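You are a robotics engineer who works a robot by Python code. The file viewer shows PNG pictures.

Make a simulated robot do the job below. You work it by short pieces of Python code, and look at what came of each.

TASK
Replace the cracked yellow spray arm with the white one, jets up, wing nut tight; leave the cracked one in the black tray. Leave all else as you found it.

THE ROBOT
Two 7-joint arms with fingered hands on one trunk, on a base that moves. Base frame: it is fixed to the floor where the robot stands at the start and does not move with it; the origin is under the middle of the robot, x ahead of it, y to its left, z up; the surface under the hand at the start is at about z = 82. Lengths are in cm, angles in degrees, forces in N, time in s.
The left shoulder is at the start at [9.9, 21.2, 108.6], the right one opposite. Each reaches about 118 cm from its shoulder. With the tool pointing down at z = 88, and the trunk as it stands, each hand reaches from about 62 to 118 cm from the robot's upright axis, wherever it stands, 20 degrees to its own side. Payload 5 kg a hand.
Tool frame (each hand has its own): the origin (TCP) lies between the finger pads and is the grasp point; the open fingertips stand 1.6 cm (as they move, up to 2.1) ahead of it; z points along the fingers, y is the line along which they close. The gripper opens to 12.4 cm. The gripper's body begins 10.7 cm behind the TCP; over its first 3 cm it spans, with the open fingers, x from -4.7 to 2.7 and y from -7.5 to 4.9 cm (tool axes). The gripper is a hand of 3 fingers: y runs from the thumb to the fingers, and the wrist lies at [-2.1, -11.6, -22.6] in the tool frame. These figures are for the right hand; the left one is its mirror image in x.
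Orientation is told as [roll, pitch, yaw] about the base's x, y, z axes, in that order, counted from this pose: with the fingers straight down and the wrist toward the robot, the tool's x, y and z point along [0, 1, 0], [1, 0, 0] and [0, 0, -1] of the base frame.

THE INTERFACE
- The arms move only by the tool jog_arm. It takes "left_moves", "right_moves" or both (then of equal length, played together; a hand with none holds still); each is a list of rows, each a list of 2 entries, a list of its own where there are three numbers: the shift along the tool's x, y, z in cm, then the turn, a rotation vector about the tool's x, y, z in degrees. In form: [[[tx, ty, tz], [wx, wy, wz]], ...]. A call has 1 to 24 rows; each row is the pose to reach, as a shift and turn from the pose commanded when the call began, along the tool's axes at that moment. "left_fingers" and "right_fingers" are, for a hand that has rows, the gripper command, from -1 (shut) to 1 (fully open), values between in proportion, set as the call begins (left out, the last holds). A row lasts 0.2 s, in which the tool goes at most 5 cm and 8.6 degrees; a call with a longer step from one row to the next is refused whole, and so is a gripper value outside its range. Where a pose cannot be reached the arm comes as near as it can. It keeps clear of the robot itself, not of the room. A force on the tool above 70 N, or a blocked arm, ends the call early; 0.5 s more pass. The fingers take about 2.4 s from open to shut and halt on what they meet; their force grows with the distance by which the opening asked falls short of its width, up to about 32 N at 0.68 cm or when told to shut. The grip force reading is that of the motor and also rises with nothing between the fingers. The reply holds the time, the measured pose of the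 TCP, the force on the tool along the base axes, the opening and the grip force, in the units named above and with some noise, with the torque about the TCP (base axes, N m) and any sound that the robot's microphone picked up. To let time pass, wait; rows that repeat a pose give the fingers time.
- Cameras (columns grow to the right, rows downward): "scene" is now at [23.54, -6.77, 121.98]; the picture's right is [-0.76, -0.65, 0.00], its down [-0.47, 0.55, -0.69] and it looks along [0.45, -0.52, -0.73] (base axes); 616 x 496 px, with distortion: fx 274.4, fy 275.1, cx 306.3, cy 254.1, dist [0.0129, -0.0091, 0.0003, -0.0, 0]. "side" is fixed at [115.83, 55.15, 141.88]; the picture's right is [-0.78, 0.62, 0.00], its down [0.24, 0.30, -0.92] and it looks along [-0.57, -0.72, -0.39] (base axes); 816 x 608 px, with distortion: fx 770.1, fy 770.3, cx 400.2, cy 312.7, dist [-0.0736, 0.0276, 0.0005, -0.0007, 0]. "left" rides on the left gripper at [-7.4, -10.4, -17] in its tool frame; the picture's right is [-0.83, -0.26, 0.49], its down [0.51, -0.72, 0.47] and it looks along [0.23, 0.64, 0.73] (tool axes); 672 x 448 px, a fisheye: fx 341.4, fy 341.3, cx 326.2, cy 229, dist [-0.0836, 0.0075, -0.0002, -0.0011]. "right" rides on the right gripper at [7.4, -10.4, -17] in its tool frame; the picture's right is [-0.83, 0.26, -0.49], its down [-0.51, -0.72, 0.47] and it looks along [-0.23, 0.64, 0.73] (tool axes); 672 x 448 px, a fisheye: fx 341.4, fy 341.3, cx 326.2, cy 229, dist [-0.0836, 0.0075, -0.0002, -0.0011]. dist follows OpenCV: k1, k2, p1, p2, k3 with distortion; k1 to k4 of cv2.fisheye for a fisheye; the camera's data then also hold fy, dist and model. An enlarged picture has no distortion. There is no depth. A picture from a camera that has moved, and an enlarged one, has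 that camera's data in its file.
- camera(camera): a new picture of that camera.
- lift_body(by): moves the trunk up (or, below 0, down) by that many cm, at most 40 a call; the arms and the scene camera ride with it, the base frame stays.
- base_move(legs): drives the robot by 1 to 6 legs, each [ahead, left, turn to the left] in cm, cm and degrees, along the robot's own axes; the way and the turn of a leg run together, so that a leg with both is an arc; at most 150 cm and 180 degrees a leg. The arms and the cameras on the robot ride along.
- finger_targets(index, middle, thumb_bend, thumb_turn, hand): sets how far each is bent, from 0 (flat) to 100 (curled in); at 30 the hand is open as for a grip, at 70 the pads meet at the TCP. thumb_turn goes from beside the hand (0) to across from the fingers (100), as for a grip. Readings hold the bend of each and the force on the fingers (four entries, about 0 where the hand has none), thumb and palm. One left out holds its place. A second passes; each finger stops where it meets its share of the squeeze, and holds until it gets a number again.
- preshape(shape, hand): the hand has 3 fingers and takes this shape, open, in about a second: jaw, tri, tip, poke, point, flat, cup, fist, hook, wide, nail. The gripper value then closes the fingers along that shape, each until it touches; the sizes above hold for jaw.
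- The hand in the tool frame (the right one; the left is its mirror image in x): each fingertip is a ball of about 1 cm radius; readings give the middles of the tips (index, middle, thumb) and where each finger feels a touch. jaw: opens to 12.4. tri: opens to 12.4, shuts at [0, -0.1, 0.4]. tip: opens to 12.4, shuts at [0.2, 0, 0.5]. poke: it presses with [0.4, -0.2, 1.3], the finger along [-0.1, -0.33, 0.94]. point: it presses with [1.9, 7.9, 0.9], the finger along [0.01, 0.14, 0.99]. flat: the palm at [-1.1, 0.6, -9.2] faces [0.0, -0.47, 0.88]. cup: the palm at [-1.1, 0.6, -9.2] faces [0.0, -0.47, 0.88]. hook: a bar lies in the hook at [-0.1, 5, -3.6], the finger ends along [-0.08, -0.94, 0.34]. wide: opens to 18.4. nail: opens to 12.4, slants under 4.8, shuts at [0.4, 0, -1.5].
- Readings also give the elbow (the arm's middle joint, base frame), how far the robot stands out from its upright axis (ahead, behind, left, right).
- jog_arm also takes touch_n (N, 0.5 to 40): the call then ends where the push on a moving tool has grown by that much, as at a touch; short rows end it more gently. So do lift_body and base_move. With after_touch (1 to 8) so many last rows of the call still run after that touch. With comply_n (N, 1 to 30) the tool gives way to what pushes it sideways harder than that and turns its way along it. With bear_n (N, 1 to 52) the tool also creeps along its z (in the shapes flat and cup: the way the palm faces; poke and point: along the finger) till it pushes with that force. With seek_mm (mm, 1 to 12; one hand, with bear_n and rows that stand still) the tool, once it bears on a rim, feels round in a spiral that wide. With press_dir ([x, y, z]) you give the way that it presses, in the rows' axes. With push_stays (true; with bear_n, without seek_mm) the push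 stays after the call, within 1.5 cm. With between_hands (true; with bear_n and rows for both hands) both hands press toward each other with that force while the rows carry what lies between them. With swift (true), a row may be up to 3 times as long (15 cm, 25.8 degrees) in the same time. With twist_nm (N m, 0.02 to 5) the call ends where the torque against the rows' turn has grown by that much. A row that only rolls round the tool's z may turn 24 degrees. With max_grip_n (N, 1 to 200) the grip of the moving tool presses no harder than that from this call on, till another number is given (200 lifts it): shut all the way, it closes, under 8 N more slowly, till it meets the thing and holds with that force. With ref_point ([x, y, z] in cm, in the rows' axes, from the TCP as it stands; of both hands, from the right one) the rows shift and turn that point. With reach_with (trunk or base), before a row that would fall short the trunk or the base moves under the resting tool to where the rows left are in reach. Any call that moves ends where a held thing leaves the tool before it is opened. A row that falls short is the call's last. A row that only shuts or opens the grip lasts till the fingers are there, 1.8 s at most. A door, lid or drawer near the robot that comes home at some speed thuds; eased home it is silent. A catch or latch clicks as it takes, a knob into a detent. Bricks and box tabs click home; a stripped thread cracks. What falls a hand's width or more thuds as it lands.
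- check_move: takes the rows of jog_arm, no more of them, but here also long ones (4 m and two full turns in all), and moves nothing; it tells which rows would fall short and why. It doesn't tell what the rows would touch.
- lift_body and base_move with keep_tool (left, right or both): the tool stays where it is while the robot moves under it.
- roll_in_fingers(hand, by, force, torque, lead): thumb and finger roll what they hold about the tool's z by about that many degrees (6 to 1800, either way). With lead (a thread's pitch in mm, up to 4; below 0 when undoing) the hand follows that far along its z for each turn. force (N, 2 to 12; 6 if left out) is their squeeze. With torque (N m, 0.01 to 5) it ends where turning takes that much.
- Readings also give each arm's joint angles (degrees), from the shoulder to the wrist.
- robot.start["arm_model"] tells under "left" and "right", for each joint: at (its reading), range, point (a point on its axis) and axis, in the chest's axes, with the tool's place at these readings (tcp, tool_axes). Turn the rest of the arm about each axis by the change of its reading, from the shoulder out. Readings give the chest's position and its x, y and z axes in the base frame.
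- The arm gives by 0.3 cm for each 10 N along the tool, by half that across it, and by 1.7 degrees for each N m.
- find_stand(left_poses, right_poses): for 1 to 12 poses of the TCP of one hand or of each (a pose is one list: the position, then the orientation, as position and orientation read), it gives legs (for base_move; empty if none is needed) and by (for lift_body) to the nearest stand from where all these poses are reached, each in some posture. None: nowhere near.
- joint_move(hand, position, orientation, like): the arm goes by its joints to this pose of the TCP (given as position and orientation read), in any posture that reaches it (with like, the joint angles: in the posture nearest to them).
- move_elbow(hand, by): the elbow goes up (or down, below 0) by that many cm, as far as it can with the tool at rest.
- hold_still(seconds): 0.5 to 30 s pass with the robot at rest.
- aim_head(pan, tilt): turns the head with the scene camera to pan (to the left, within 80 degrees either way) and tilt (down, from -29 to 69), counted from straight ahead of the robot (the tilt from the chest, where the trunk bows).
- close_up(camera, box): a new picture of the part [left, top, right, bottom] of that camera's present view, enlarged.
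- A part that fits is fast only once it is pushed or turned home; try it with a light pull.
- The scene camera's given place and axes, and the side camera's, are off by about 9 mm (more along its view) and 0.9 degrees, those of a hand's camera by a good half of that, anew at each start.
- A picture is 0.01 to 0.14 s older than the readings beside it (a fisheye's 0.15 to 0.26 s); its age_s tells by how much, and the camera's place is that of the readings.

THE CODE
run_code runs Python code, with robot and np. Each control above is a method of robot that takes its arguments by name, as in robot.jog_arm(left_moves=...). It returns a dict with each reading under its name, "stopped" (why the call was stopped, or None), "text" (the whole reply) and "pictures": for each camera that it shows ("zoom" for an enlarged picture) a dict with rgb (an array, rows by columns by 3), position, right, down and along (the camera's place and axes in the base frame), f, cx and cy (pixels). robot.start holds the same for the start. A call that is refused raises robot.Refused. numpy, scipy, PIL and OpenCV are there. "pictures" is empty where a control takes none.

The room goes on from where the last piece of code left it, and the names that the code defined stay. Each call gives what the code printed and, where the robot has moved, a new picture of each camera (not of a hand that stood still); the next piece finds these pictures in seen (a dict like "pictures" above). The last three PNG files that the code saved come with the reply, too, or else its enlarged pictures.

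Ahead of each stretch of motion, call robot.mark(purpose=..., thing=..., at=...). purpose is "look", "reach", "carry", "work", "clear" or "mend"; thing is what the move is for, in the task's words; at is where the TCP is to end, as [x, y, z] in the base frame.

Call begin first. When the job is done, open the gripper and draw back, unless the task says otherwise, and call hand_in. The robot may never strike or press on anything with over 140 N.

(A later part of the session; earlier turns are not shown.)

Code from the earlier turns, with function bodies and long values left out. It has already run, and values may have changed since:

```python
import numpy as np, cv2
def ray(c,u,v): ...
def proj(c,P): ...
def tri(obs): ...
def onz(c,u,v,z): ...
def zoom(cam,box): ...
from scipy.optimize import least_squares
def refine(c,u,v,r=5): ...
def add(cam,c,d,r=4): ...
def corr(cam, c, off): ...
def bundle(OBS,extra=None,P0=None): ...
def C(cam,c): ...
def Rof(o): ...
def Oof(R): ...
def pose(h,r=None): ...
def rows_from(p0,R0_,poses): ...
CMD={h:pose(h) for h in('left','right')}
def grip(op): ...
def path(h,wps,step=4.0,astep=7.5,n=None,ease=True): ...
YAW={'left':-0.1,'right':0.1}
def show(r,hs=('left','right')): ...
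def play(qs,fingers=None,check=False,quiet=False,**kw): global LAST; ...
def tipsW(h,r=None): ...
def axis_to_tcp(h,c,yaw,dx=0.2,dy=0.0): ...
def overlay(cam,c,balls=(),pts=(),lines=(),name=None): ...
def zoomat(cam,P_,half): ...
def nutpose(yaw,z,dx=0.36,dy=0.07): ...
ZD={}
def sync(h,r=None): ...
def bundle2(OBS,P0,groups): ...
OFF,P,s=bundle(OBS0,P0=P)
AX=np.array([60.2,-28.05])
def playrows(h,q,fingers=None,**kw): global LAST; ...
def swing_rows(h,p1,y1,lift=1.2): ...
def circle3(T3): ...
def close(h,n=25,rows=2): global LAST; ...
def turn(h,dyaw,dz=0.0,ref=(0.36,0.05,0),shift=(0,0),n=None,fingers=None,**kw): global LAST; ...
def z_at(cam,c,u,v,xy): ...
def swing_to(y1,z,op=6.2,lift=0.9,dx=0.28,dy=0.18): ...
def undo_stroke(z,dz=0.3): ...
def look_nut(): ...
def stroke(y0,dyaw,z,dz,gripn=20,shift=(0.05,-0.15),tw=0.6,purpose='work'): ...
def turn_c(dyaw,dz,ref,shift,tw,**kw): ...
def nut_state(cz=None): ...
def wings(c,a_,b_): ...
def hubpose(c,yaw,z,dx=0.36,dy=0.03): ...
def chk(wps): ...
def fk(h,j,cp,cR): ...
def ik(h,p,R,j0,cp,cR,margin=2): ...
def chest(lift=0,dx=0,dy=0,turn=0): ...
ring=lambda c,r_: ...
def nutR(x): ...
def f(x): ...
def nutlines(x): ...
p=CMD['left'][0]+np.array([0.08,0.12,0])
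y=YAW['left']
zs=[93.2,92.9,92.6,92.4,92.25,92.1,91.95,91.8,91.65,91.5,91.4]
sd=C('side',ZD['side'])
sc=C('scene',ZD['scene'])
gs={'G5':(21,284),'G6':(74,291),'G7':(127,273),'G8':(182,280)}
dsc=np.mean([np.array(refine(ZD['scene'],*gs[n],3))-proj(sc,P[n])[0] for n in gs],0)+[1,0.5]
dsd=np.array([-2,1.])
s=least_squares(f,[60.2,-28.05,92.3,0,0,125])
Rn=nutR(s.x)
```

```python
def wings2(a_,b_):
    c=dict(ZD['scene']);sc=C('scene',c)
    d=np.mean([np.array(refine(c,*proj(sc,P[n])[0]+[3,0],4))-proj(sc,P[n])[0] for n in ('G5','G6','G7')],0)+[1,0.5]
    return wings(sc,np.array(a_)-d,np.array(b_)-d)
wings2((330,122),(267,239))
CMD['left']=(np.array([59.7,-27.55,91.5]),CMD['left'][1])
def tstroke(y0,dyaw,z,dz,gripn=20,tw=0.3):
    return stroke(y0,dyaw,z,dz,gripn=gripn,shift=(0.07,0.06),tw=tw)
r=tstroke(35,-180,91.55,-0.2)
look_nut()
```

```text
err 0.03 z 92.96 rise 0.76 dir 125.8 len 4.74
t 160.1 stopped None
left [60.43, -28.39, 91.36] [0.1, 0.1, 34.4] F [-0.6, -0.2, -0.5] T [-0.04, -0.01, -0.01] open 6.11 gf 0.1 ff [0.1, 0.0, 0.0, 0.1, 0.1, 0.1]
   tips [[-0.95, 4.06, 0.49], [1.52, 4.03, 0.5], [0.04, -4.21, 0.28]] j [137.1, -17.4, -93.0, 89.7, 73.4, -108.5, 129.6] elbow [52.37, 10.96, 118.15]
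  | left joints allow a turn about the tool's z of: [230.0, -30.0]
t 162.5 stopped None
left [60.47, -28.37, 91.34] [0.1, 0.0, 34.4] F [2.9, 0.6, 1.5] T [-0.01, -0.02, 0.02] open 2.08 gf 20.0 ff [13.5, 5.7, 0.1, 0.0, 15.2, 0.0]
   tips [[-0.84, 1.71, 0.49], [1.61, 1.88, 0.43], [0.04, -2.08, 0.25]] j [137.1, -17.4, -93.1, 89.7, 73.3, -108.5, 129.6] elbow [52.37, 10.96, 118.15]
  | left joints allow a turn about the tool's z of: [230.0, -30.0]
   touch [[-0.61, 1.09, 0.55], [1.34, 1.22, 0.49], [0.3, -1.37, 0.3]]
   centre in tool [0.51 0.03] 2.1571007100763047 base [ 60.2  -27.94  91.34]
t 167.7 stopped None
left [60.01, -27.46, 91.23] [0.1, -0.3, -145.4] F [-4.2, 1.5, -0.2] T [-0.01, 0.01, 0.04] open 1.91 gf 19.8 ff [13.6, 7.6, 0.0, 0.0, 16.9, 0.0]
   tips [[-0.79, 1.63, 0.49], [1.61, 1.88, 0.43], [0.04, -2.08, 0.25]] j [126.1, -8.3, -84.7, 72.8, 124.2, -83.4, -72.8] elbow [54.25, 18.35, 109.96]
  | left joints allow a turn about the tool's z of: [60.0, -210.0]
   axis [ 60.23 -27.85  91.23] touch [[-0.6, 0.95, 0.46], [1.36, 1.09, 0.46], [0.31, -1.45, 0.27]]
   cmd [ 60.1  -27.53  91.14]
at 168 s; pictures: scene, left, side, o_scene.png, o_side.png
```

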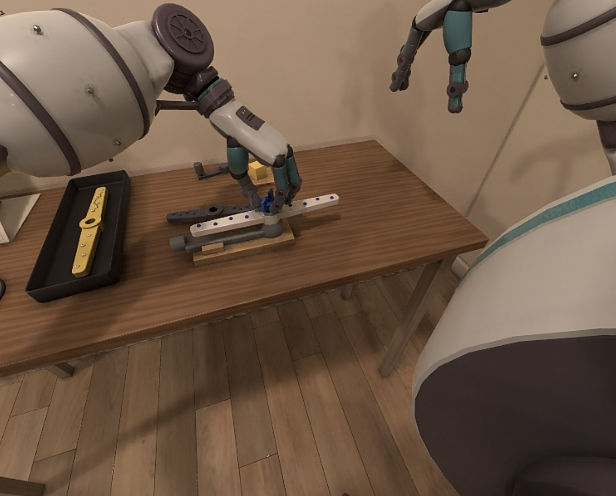

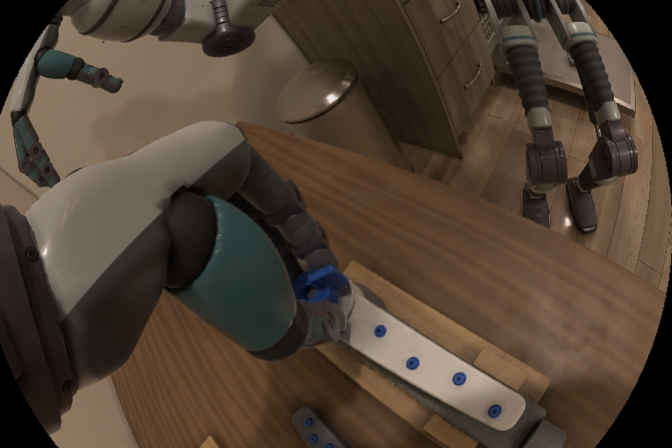

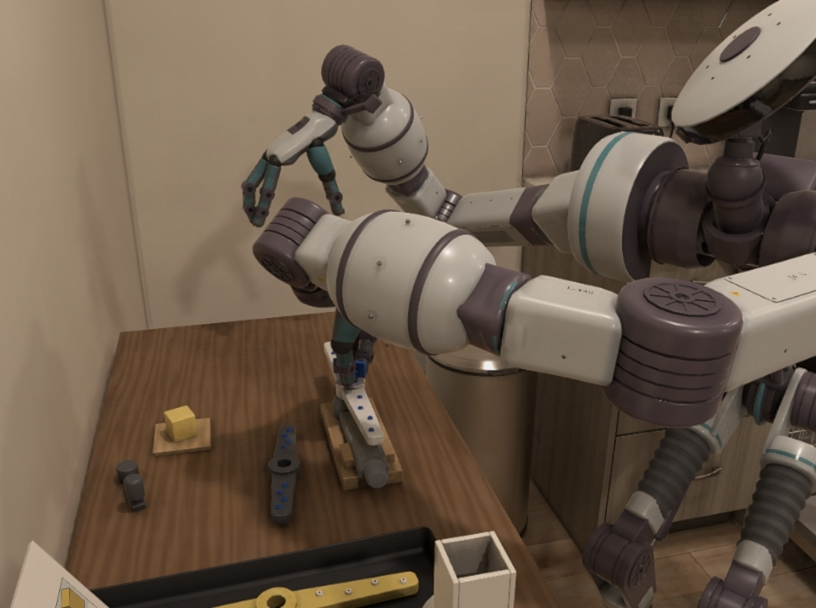

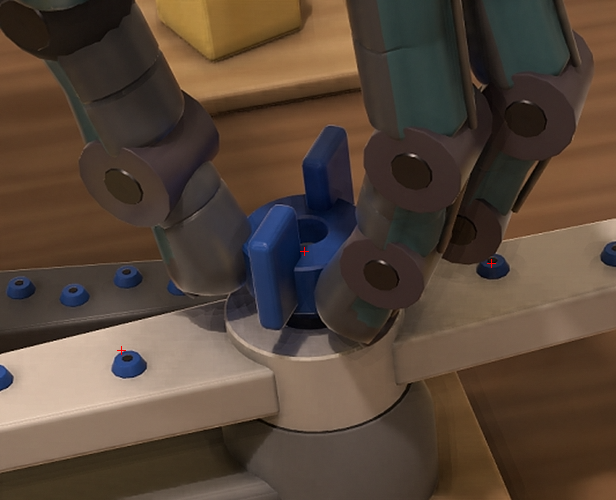

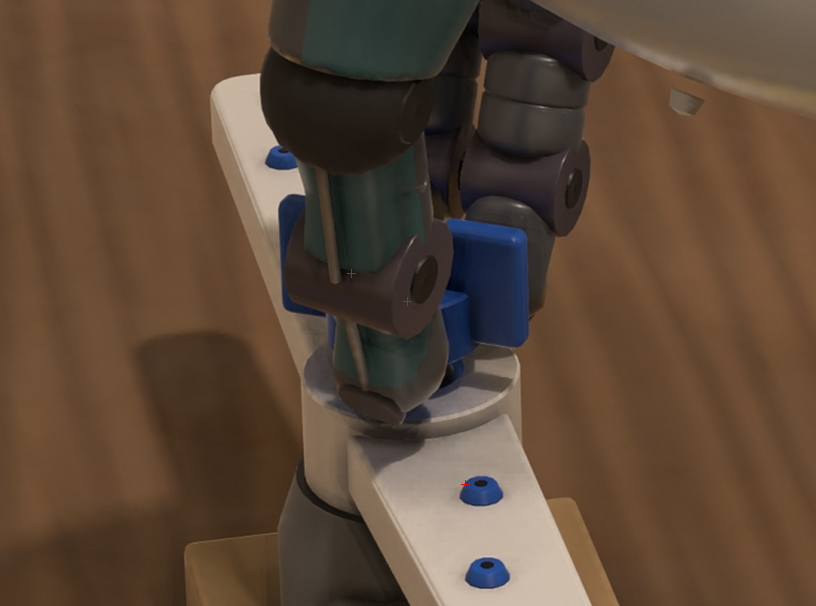

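```python
wings2((336,129),(259,246))
r=tstroke(32,-180,91.5,-0.17)
if not r['stopped'] and YAW['left']<-100:
    r=tstroke(31,-180,91.45,-0.17)
look_nut()
```

```text
err 0.02 z 92.78 rise 0.58 dir 122.0 len 4.80
t 174.9 stopped None
left [60.35, -28.34, 91.63] [0.1, 0.3, 32.6] F [-0.5, 0.6, 0.7] T [-0.02, 0.0, 0.02] open 5.95 gf 0.1 ff [0.0, 0.0, 0.0, 0.0, 0.0, 0.0]
   tips [[-0.79, 3.95, 0.46], [1.53, 4.16, 0.47], [0.04, -4.15, 0.46]] j [139.4, -17.0, -94.3, 90.4, 75.0, -105.7, 128.7] elbow [52.28, 10.58, 119.76]
  | left joints allow a turn about the tool's z of: [230.0, -30.0]
t 177.4 stopped None
left [60.4, -28.35, 91.58] [0.1, 0.2, 32.6] F [2.5, 1.3, 1.0] T [0.05, -0.03, 0.03] open 1.94 gf 19.7 ff [9.3, 6.2, 0.0, 0.0, 12.3, 0.0]
   tips [[-0.96, 1.78, 0.47], [1.61, 1.93, 0.39], [0.03, -2.08, 0.36]] j [139.4, -17.0, -94.4, 90.4, 74.9, -105.6, 128.6] elbow [52.28, 10.58, 119.76]
  | left joints allow a turn about the tool's z of: [230.0, -30.0]
   touch [[-0.61, 1.1, 0.52], [1.3, 1.2, 0.5], [0.28, -1.34, 0.35]]
   centre in tool [0.43 0.08] 2.195691333117702 base [ 60.24 -27.95  91.58]
t 182.6 stopped None
left [59.98, -27.46, 91.43] [0.0, -0.4, -147.8] F [-1.3, 4.5, 0.0] T [0.0, 0.01, 0.03] open 2.0 gf 19.9 ff [12.0, 7.3, 0.0, 0.0, 18.0, 0.1]
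   tips [[-0.92, 1.66, 0.48], [1.66, 1.77, 0.35], [-0.11, -2.07, 0.3]] j [126.8, -9.1, -85.2, 71.5, 125.6, -84.9, -75.3] elbow [54.7, 17.88, 110.07]
  | left joints allow a turn about the tool's z of: [50.0, -170.0]
   axis [ 60.14 -27.84  91.43] touch [[-0.53, 1.06, 0.51], [1.36, 1.16, 0.41], [0.21, -1.24, 0.31]]
   cmd [ 60.14 -27.54  91.41]
t 188.5 stopped None
left [60.25, -28.3, 91.44] [-0.1, -0.1, 30.7] F [-0.7, 0.0, 0.4] T [-0.02, 0.0, 0.02] open 6.08 gf 0.1 ff [0.0, 0.1, 0.0, 0.1, 0.0, 0.0]
   tips [[-0.76, 4.07, 0.49], [1.58, 3.97, 0.47], [0.02, -4.21, 0.33]] j [139.1, -16.7, -93.8, 91.4, 73.6, -105.7, 127.4] elbow [52.45, 11.1, 119.22]
  | left joints allow a turn about the tool's z of: [220.0, -30.0]
t 191.2 stopped None
left [60.26, -28.3, 91.4] [-0.1, -0.1, 30.7] F [0.7, 0.8, -0.1] T [0.03, -0.01, 0.07] open 2.25 gf 14.4 ff [7.0, 4.2, 0.0, 0.1, 10.3, 0.0]
   tips [[-0.92, 1.87, 0.46], [1.52, 1.98, 0.44], [-0.01, -2.04, 0.28]] j [139.1, -16.7, -93.9, 91.4, 73.6, -105.7, 127.4] elbow [52.45, 11.1, 119.22]
  | left joints allow a turn about the tool's z of: [220.0, -30.0]
   touch [[-0.65, 1.21, 0.57], [1.28, 1.34, 0.34], [0.23, -1.24, 0.31]]
   centre in tool [0.38 0.11] 2.1874271448102243 base [ 60.16 -27.91  91.4 ]
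t 196.3 stopped None
left [60.05, -27.63, 91.19] [0.5, -0.4, -149.3] F [-3.9, 3.6, 1.0] T [0.01, 0.05, -0.01] open 1.99 gf 20.9 ff [11.6, 7.3, 0.0, 0.0, 17.2, 0.0]
   tips [[-0.96, 1.77, 0.35], [1.62, 1.84, 0.48], [-0.26, -2.03, 0.27]] j [126.6, -9.3, -84.8, 71.2, 125.1, -85.6, -76.6] elbow [54.48, 17.76, 109.84]
  | left joints allow a turn about the tool's z of: [50.0, -180.0]
   axis [ 60.17 -28.    91.19] touch [[-0.61, 1.25, 0.39], [1.21, 1.19, 0.55], [0.1, -1.33, 0.19]]
   cmd [ 60.08 -27.5   91.23]
at 197 s; pictures: scene, left, side, o_scene.png, o_side.png
```

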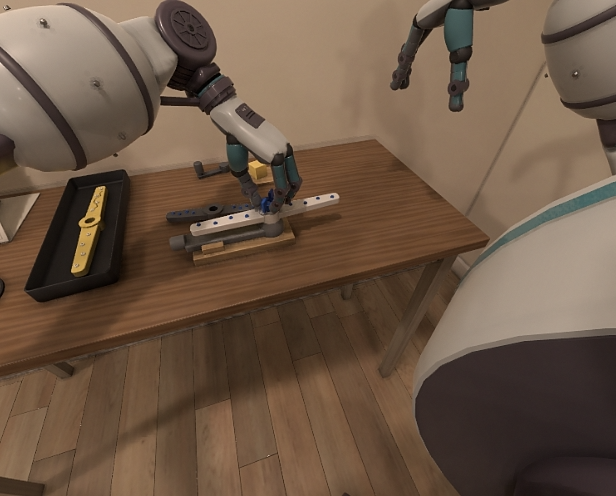

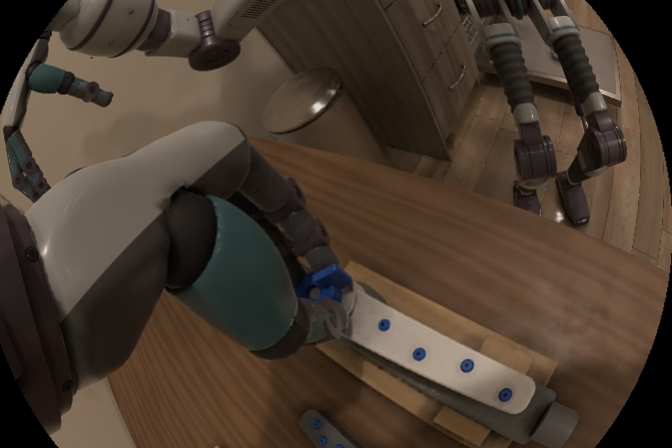

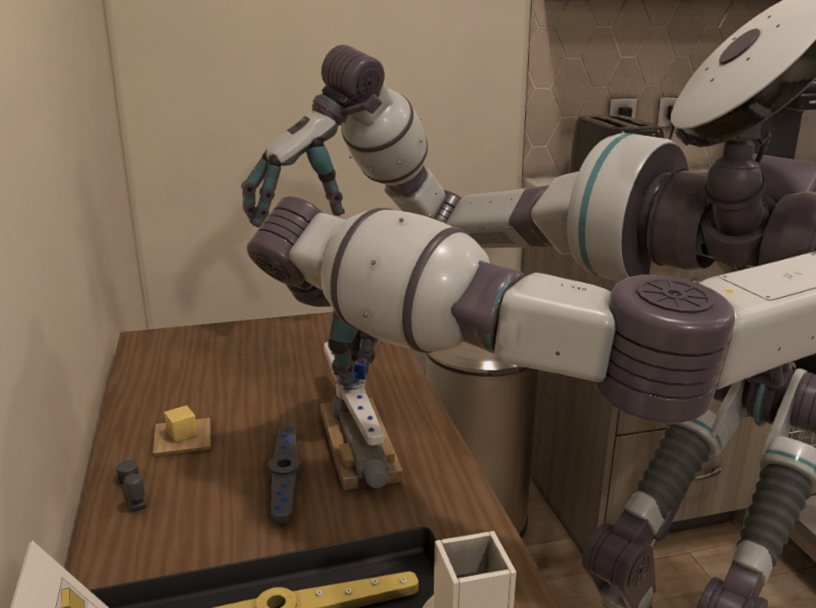

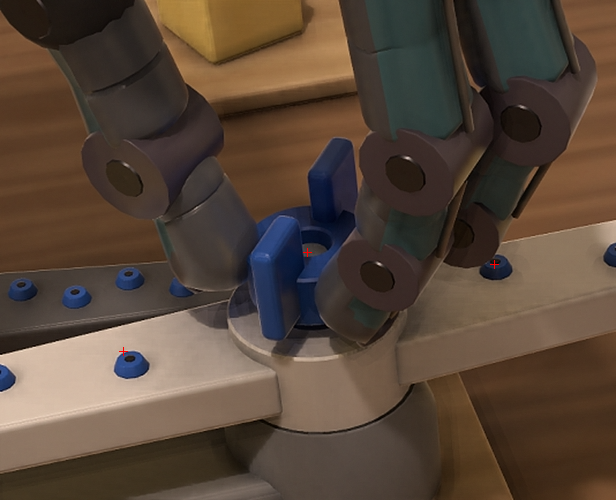

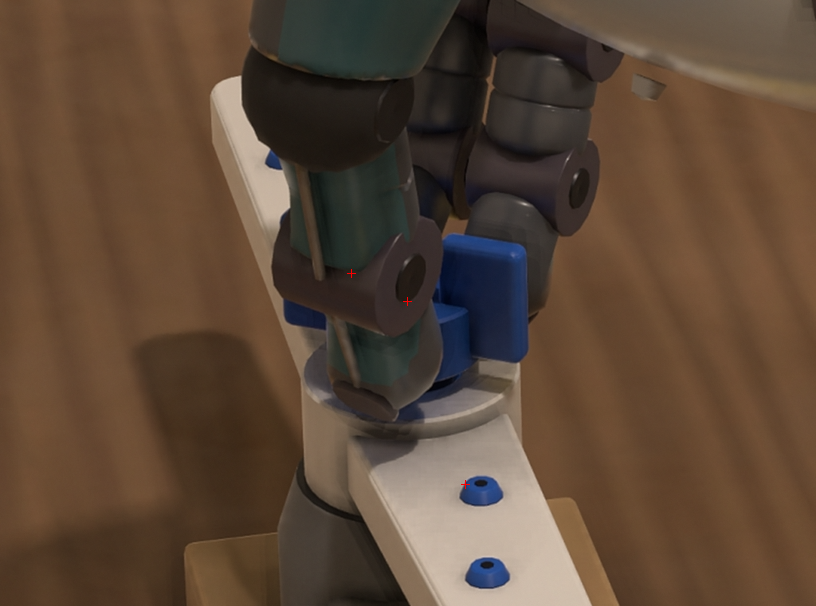

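```python
b=wings2((341,141),(259,255))
r=stroke(round(b[2]-90),-180,91.35,-0.16,gripn=20,shift=(0.03,0.1),tw=0.3)
look_nut()
```

```text
err 0.06 z 92.52 rise 0.32 dir 120.1 len 4.73
t 203.6 stopped None
left [60.42, -28.54, 91.44] [-0.1, 0.3, 30.0] F [0.0, 0.0, -0.3] T [0.03, -0.02, 0.0] open 5.99 gf 0.1 ff [0.1, 0.0, 0.0, 0.0, 0.0, 0.0]
   tips [[-0.88, 4.05, 0.51], [1.63, 3.97, 0.5], [0.06, -4.18, 0.29]] j [137.4, -16.4, -93.1, 91.3, 72.0, -106.2, 126.3] elbow [52.49, 11.59, 118.49]
  | left joints allow a turn about the tool's z of: [220.0, -30.0]
t 206.2 stopped None
left [60.29, -28.59, 91.31] [-0.1, 0.2, 29.9] F [1.5, 0.2, 0.1] T [-0.01, -0.05, -0.01] open 2.16 gf 20.5 ff [11.0, 5.6, 0.0, 0.0, 15.5, 0.0]
   tips [[-0.93, 1.82, 0.58], [1.59, 2.03, 0.39], [-0.14, -1.94, 0.35]] j [137.4, -16.4, -93.1, 91.3, 71.9, -106.2, 126.3] elbow [52.62, 11.7, 118.16]
  | left joints allow a turn about the tool's z of: [220.0, -30.0]
   touch [[-0.51, 1.13, 0.45], [1.31, 1.28, 0.41], [0.21, -1.15, 0.23]]
   centre in tool [0.48 0.15] 2.182024086355369 base [ 60.18 -28.1   91.31]
t 211.5 stopped None
left [60.15, -27.42, 91.32] [0.1, -0.1, -150.0] F [-3.0, 6.9, 0.5] T [0.03, 0.0, 0.02] open 1.99 gf 19.6 ff [12.6, 7.7, 0.1, 0.0, 17.5, 0.1]
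   tips [[-0.83, 1.61, 0.37], [1.54, 1.99, 0.33], [-0.17, -1.89, 0.31]] j [126.0, -9.7, -83.9, 70.8, 124.2, -87.2, -76.7] elbow [54.73, 17.57, 109.16]
  | left joints allow a turn about the tool's z of: [50.0, -220.0]
   axis [ 60.28 -27.84  91.32] touch [[-0.41, 1.17, 0.47], [1.17, 1.39, 0.37], [0.16, -1.18, 0.31]]
   cmd [ 60.07 -27.65  91.15]
at 212 s; pictures: scene, side, o_scene.png, o_side.png
```

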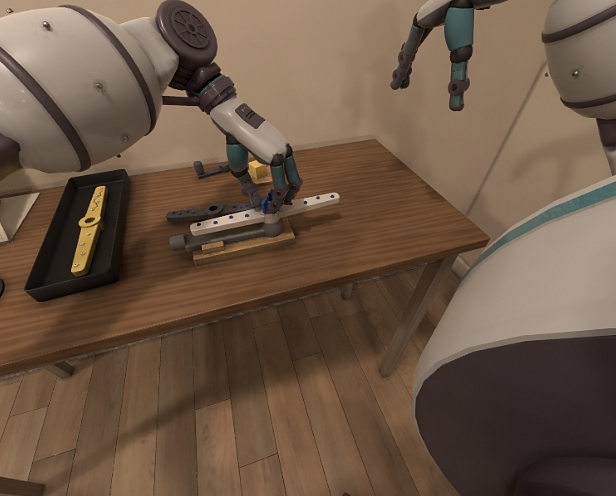

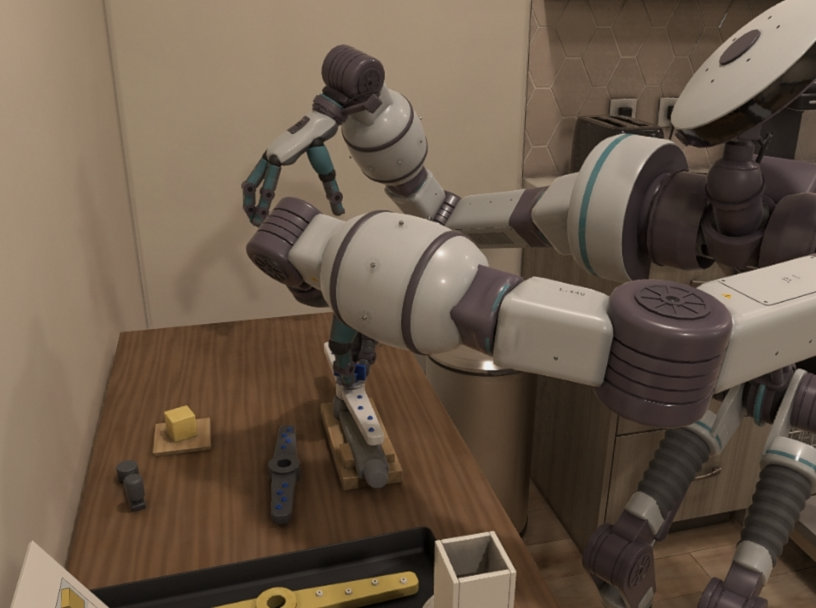

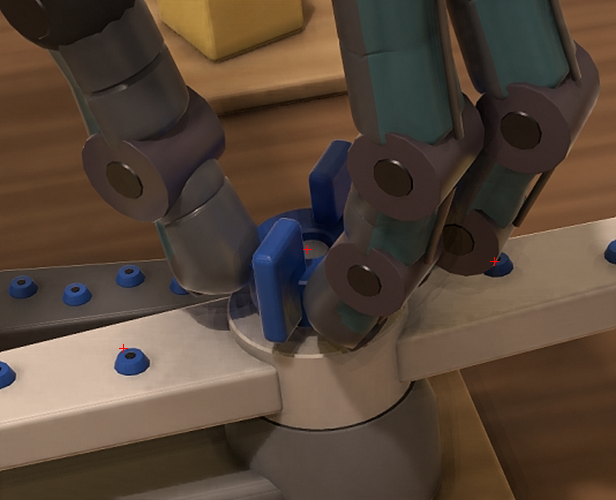

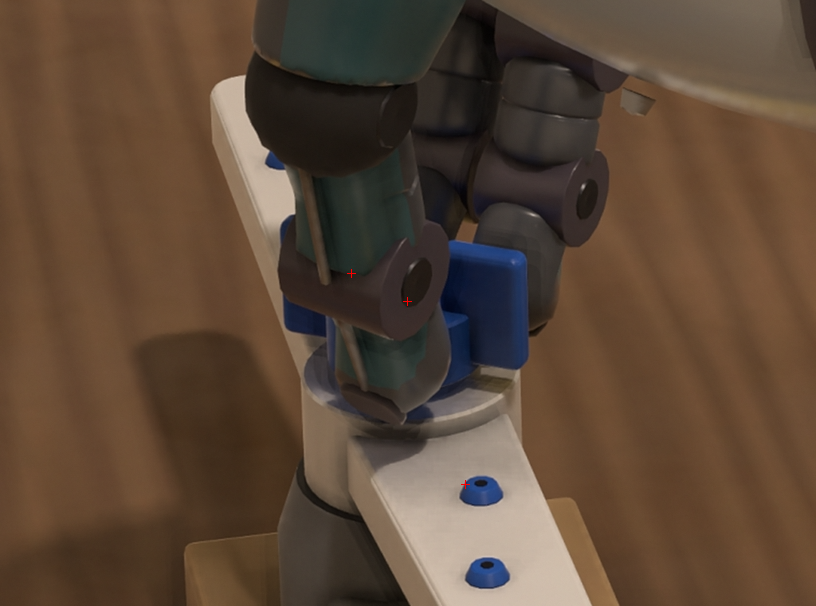

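```python
r=stroke(31,-180,91.2,-0.13,gripn=28,shift=(0.03,0.13),tw=0.25)
look_nut()
```

```text
t 218.6 stopped None
left [60.44, -28.28, 91.33] [-0.1, 0.0, 31.2] F [0.0, 0.1, 0.8] T [0.01, 0.01, 0.0] open 6.19 gf 0.0 ff [0.0, 0.0, 0.0, 0.1, 0.1, 0.1]
   tips [[-0.92, 4.04, 0.49], [1.52, 4.08, 0.51], [0.01, -4.15, 0.37]] j [140.0, -16.6, -94.0, 91.1, 74.5, -105.3, 127.6] elbow [52.34, 11.5, 119.31]
  | left joints allow a turn about the tool's z of: [230.0, -30.0]
t 220.7 stopped None
left [60.46, -28.37, 91.28] [-0.1, -0.1, 31.2] F [0.2, 0.0, 0.4] T [-0.04, 0.0, -0.03] open 2.21 gf 16.3 ff [1.9, 0.5, 0.1, 0.0, 1.9, 0.0]
   tips [[-0.79, 1.77, 0.58], [1.62, 1.9, 0.49], [-0.01, -2.43, 0.31]] j [140.0, -16.6, -94.0, 91.1, 74.5, -105.3, 127.6] elbow [52.34, 11.5, 119.31]
  | left joints allow a turn about the tool's z of: [230.0, -30.0]
   touch [[-0.52, 1.04, 0.51], [1.12, 1.05, 0.56], [0.29, -1.56, 0.22]]
   centre in tool [ 0.52 -0.16] 2.33292481983733 base [ 60.05 -28.01  91.28]
t 226.0 stopped None
left [59.98, -27.41, 91.23] [0.2, -0.1, -148.7] F [1.8, -2.0, 0.0] T [-0.01, -0.01, 0.18] open 1.73 gf 28.1 ff [11.4, 16.8, 0.0, 0.0, 26.2, 0.0]
   tips [[-0.99, 1.54, 0.4], [1.61, 1.74, 0.48], [-0.32, -2.04, 0.28]] j [126.4, -9.1, -84.9, 71.7, 124.9, -85.3, -75.9] elbow [54.53, 17.7, 109.73]
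  | left joints allow a turn about the tool's z of: [60.0, -170.0]
   axis [ 60.26 -27.77  91.23] touch [[-0.38, 1.19, 0.46], [1.19, 1.2, 0.57], [0.14, -1.28, 0.28]]
   cmd [ 59.93 -27.52  91.15]
at 227 s; pictures: scene, side, o_scene.png, o_side.png
```

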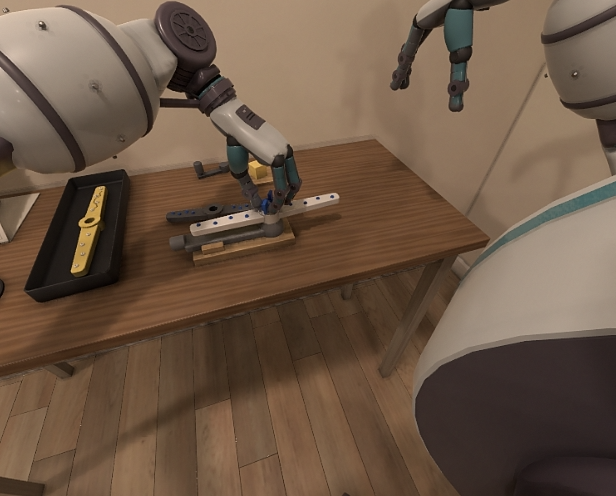

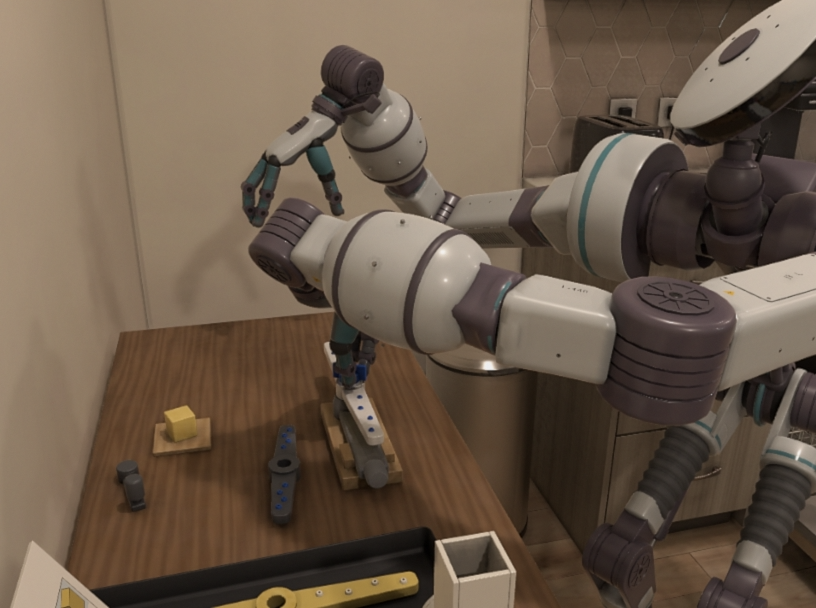

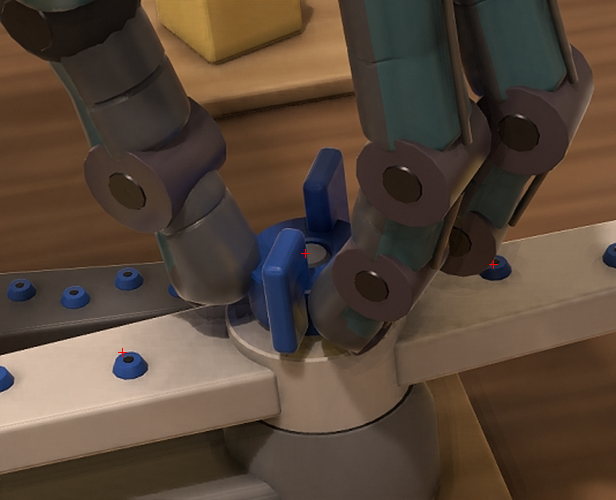

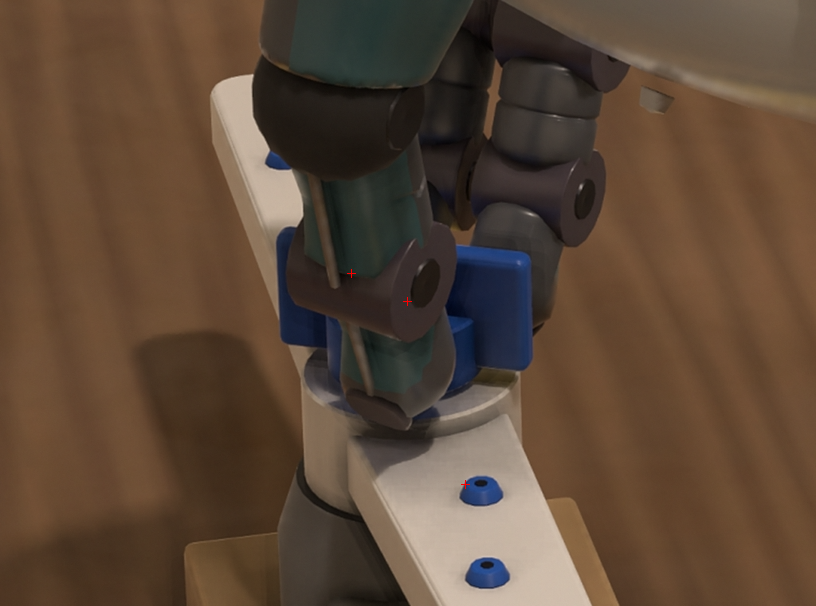

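```python
wings2((330,152),(277,267))
print(robot.check_move(left_moves=[[[0,0,0],[0,0,a]] for a in (15,30,45)])['text'].split('\n')[0])
robot.mark(purpose='work',thing='wing nut',at=[60.2,-27.4,91.2])
r=turn('left',-42,-0.02,ref=(0.42,0.0,0),n=18,twist_nm=0.33,max_grip_n=32)
look_nut()
```

```text
err 0.01 z 92.22 rise 0.02 dir 128.0 len 4.60
every row is in reach
t 231.5 stopped stopped in row 9 (left hand): the torque grew by the amount asked; the commanded pose is now the measured one
left [60.09, -27.3, 91.08] [0.2, -0.2, -166.4] F [0.5, 0.8, 0.4] T [-0.07, 0.04, 0.42] open 1.8 gf 31.6 ff [12.9, 24.1, 0.0, 0.0, 33.3, 0.0]
   tips [[-0.97, 1.43, 0.4], [1.65, 1.77, 0.36], [-0.29, -1.89, 0.34]] j [128.6, -13.9, -87.8, 64.6, 129.0, -95.3, -93.2] elbow [53.86, 13.87, 111.02]
  | left joints allow a turn about the tool's z of: [40.0, -160.0]
  | stopped in row 9 (left hand): the torque grew by the amount asked; the commanded pose is now the measured one
   axis [ 60.19 -27.71  91.08] touch [[-0.55, 0.93, 0.43], [1.19, 1.31, 0.49], [0.1, -1.31, 0.29]]
at 232 s; pictures: scene, left, side, o_scene.png, o_side.png
```

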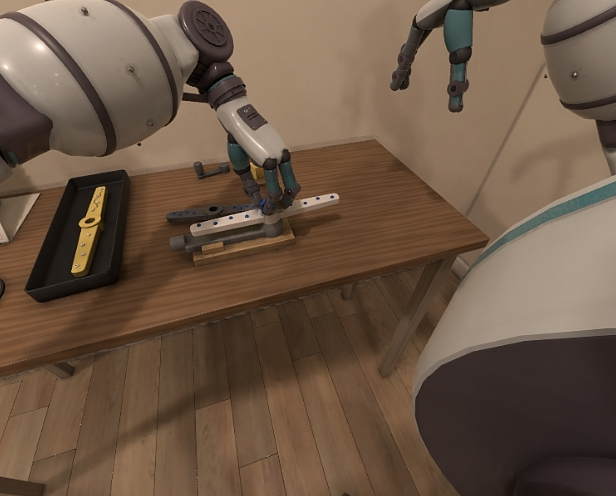

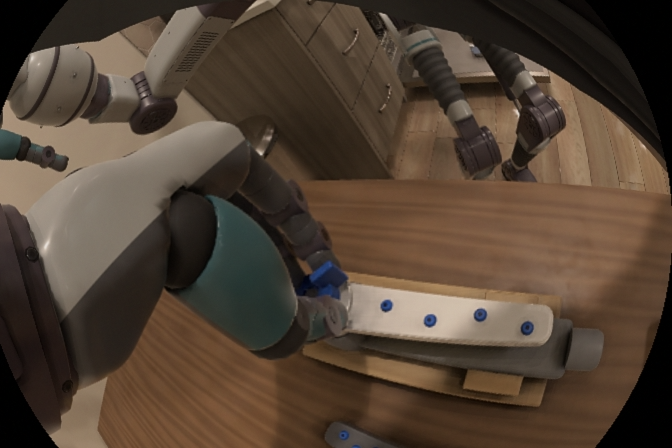

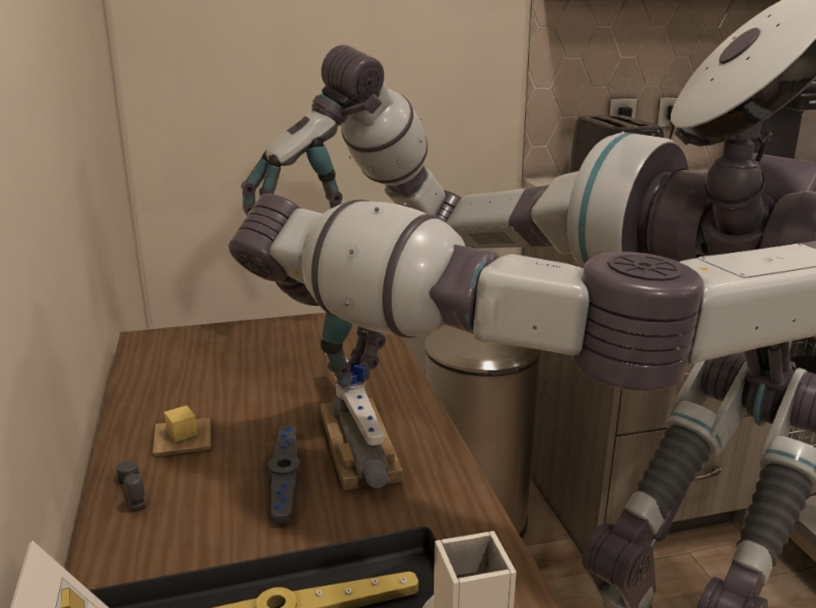

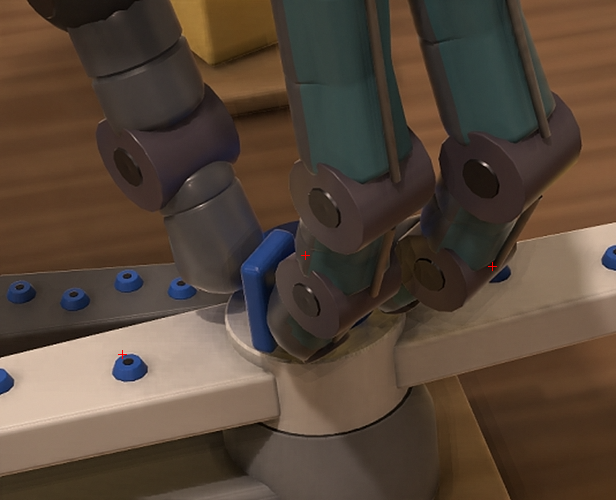

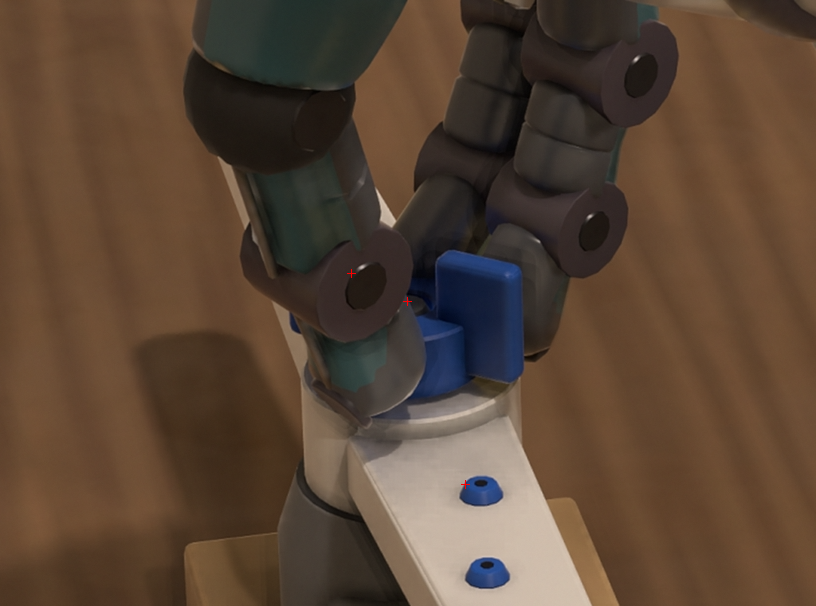

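```python
robot.mark(purpose='work',thing='wing nut',at=[60.2,-27.3,91.1])
r=turn('left',-15,0.0,ref=(0.42,0.0,0),n=11,twist_nm=0.23)
print(r['text'][-300:])
look_nut()
```

```text
t 233.4 stopped stopped in row 5 (left hand): the torque grew by the amount asked; the commanded pose is now the measured one
left [60.13, -27.28, 91.09] [0.2, -0.4, -169.3] F [0.3, 2.3, -0.8] T [-0.03, -0.02, 0.47] open 1.8 gf 31.9 ff [13.7, 26.3, 0.0, 0.0, 35.1, 0.0]
   tips [[-0.93, 1.38, 0.39], [1.65, 1.77, 0.36], [-0.29, -1.89, 0.34]] j [128.3, -14.7, -87.4, 63.5, 128.4, -97.5, -95.5] elbow [53.81, 13.43, 111.25]
  | left joints allow a turn about the tool's z of: [30.0, -160.0]
  | stopped in row 5 (left hand): the torque grew by the amount asked; the commanded pose is now the measured one
   axis [ 60.21 -27.69  91.09] touch [[-0.47, 0.94, 0.41], [1.36, 1.36, 0.42], [0.22, -1.26, 0.26]]
 out: [76.1, 29.6, 29.2, 74.9]
chest position: [8.1, 1.04, 110.47]
chest axes: [[0.8025, 0.1128, -0.5859], [-0.1392, 0.9903, -0.0001], [0.5802, 0.0816, 0.8104]]
head pan, tilt: [-49.7, 46.6]
stopped in row 5 (left hand): the torque grew by the amount asked; the commanded pose is now the measured one
at 234 s; pictures: scene, side, o_scene.png, o_side.png
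```

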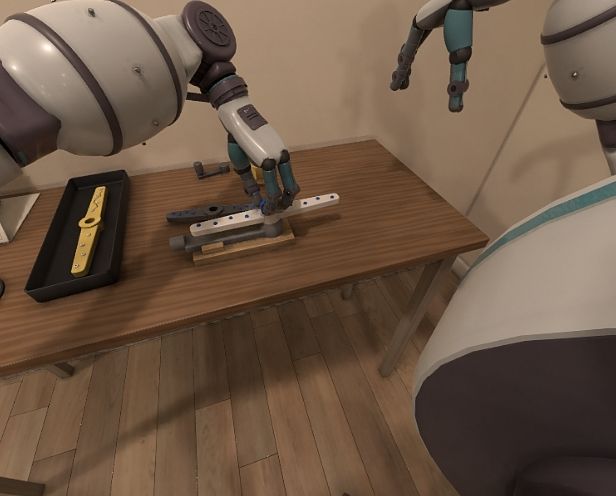

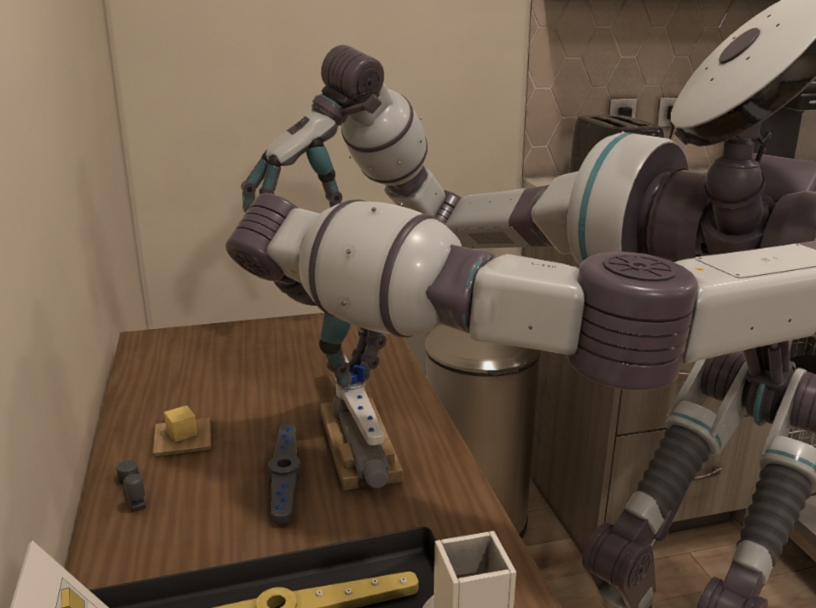

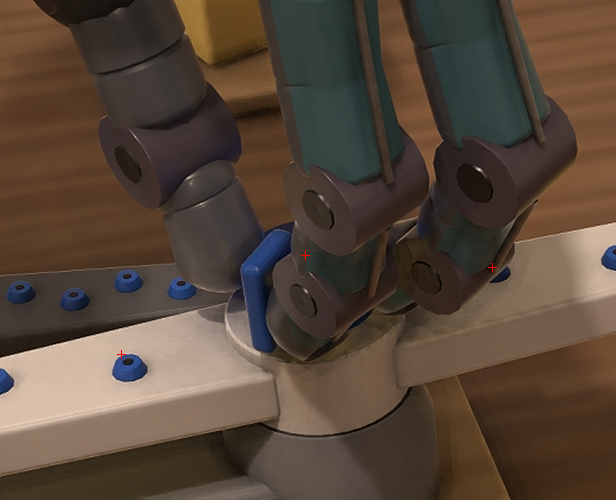

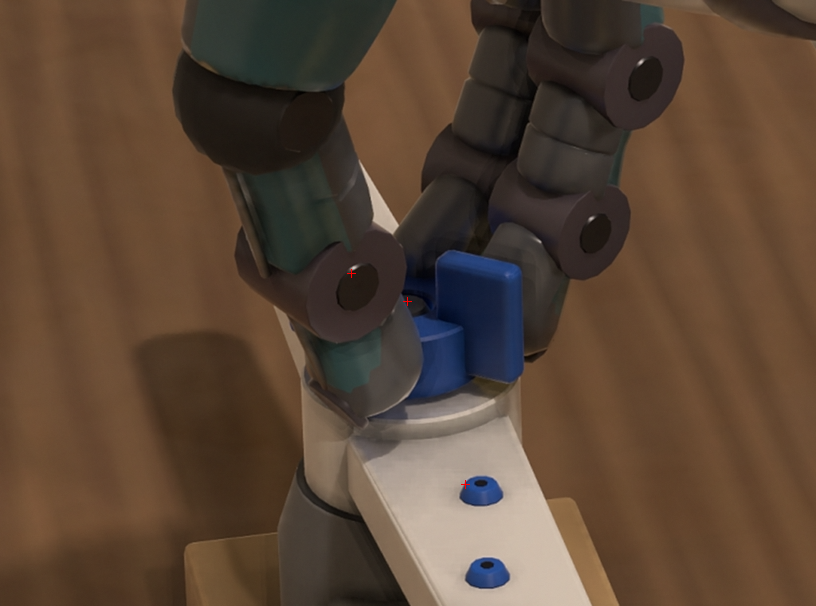

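```python
p=CMD['left'][0];y=YAW['left']
end=np.array([55,0,104.])
q=path('left',[(p+[0,0,5],y+6),([59,-18,101.5],-125),(end,-60)])
q=np.vstack([[list(p)+[y+2]],[list(p)+[y+3]],[list(p+[0,0,0.5])+[y+3]],q[0:]])
q[3:,3]=np.maximum(q[3:,3],y+3)
print(len(q));print(np.round(q[:9],1))
rr=robot.check_move(left_moves=rows_from(*CMD['left'],[(x_[:3],Rof([0,0,x_[3]])) for x_ in q]));print(rr['text'])
if rr['text'].startswith('every row') and len(q)<=24:
    robot.mark(purpose='clear',thing='wing nut',at=list(map(float,end)))
    r=playrows('left',q,1.0)
    F1=zoomat('scene',[AX[0],AX[1],90],35);F2=zoomat('side',[AX[0],AX[1],89],70);F3=zoom('scene',[0,130,420,320])
```

```text
21
[[  60.1  -27.3   91.1 -167.3]
 [  60.1  -27.3   91.1 -166.3]
 [  60.1  -27.3   91.6 -166.3]
 [  60.1  -27.3   93.7 -166.3]
 [  60.1  -27.3   95.9 -163.7]
 [  60.1  -27.    97.2 -159.3]
 [  60.   -26.    98.4 -153.8]
 [  59.8  -24.4   99.5 -147.2]
 [  59.6  -22.2  100.3 -139.7]]
every row is in reach
left fingertips at the last pose, as now bent (base frame): [[55.3, -1.6, 103.5], [57.7, -0.7, 103.5], [54.3, 1.6, 103.6]]
t 240.7 stopped None
left [55.31, -0.09, 103.78] [-0.5, 0.0, -60.7] F [0.9, -0.4, 0.0] T [0.0, 0.04, 0.02] open 11.87 gf 0.1 ff [0.0, 0.1, 0.0, 0.1, 0.0, 0.1]
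   tips [[-0.93, 7.08, 0.43], [1.56, 7.09, 0.51], [0.01, -7.34, 0.19]] j [151.1, 38.0, -94.3, 124.4, 100.9, -52.9, 21.0] elbow [38.84, 53.43, 126.34]
  | left joints allow a turn about the tool's z of: [190.0, -150.0]
at 241 s; pictures: scene, left, side, 266_zoom.png, 268_zoom.png, 269_zoom.png
```

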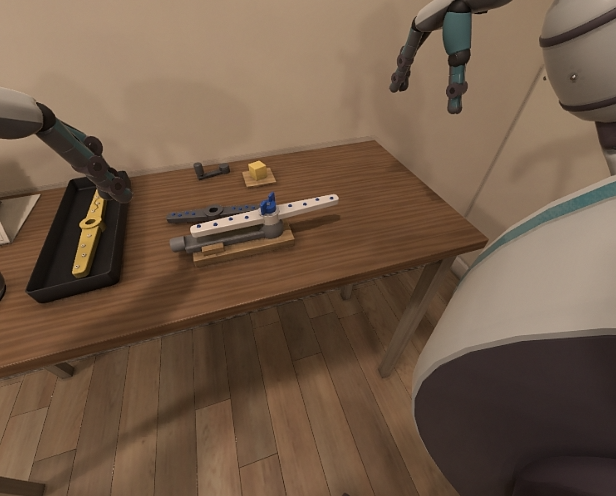

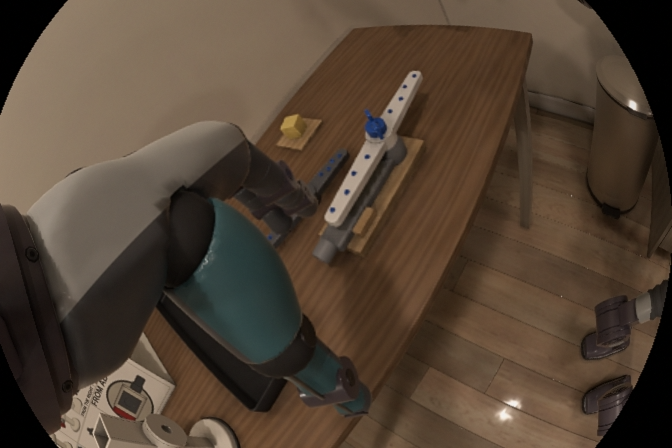

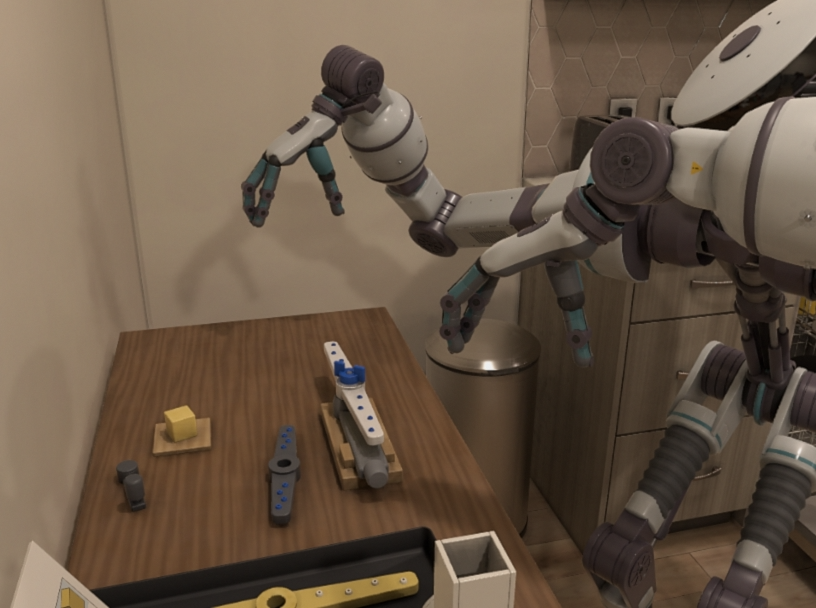

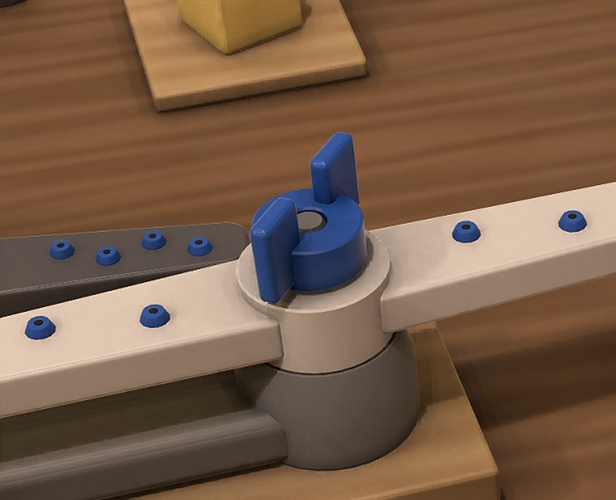

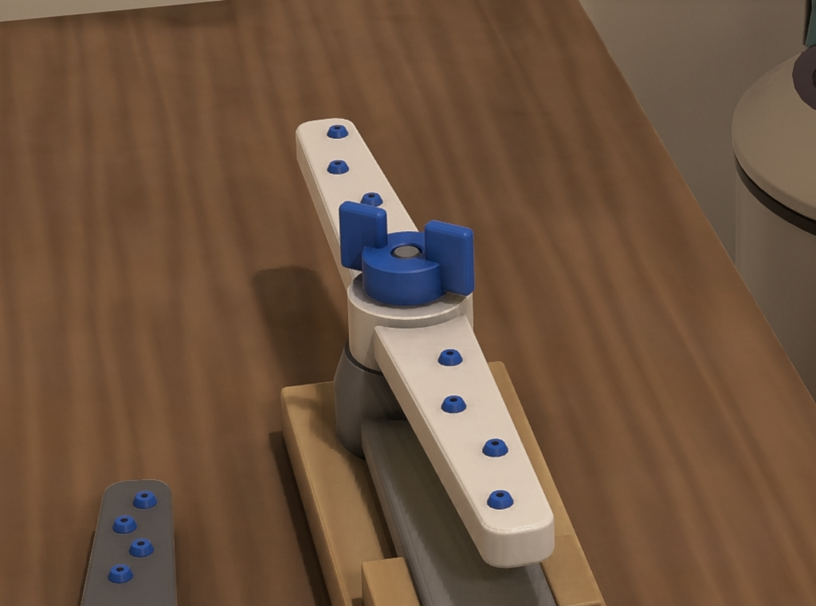

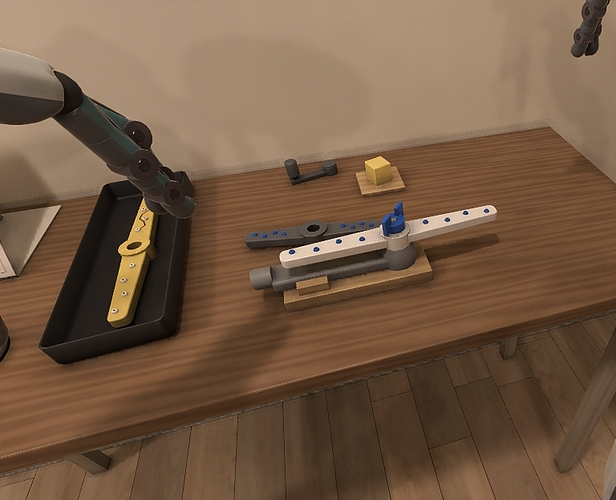

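```python
sc=C('scene',F1);sd=C('side',F2)
d=np.array([310,219])-proj(sc,P['stud'])[0]
a=tri([(sc,*(np.array([259,233])-d)),(sd,467,229)]);b=tri([(sc,*(np.array([342,134])-d)),(sd,345,205)])
print(a,b,'start wing tops 92.13 / 92.18')
```

```text
(array([ 59.22, -25.87,  92.21]), [0.08207582793753228, 0.08207582793753015]) (array([ 61.29, -30.12,  92.19]), [0.015727884281565248, 0.015727884281592094]) start wing tops 92.13 / 92.18
at 241 s; pictures: none, as the robot has not moved
```

Request:
hand_in()

```text
Handed in.
```

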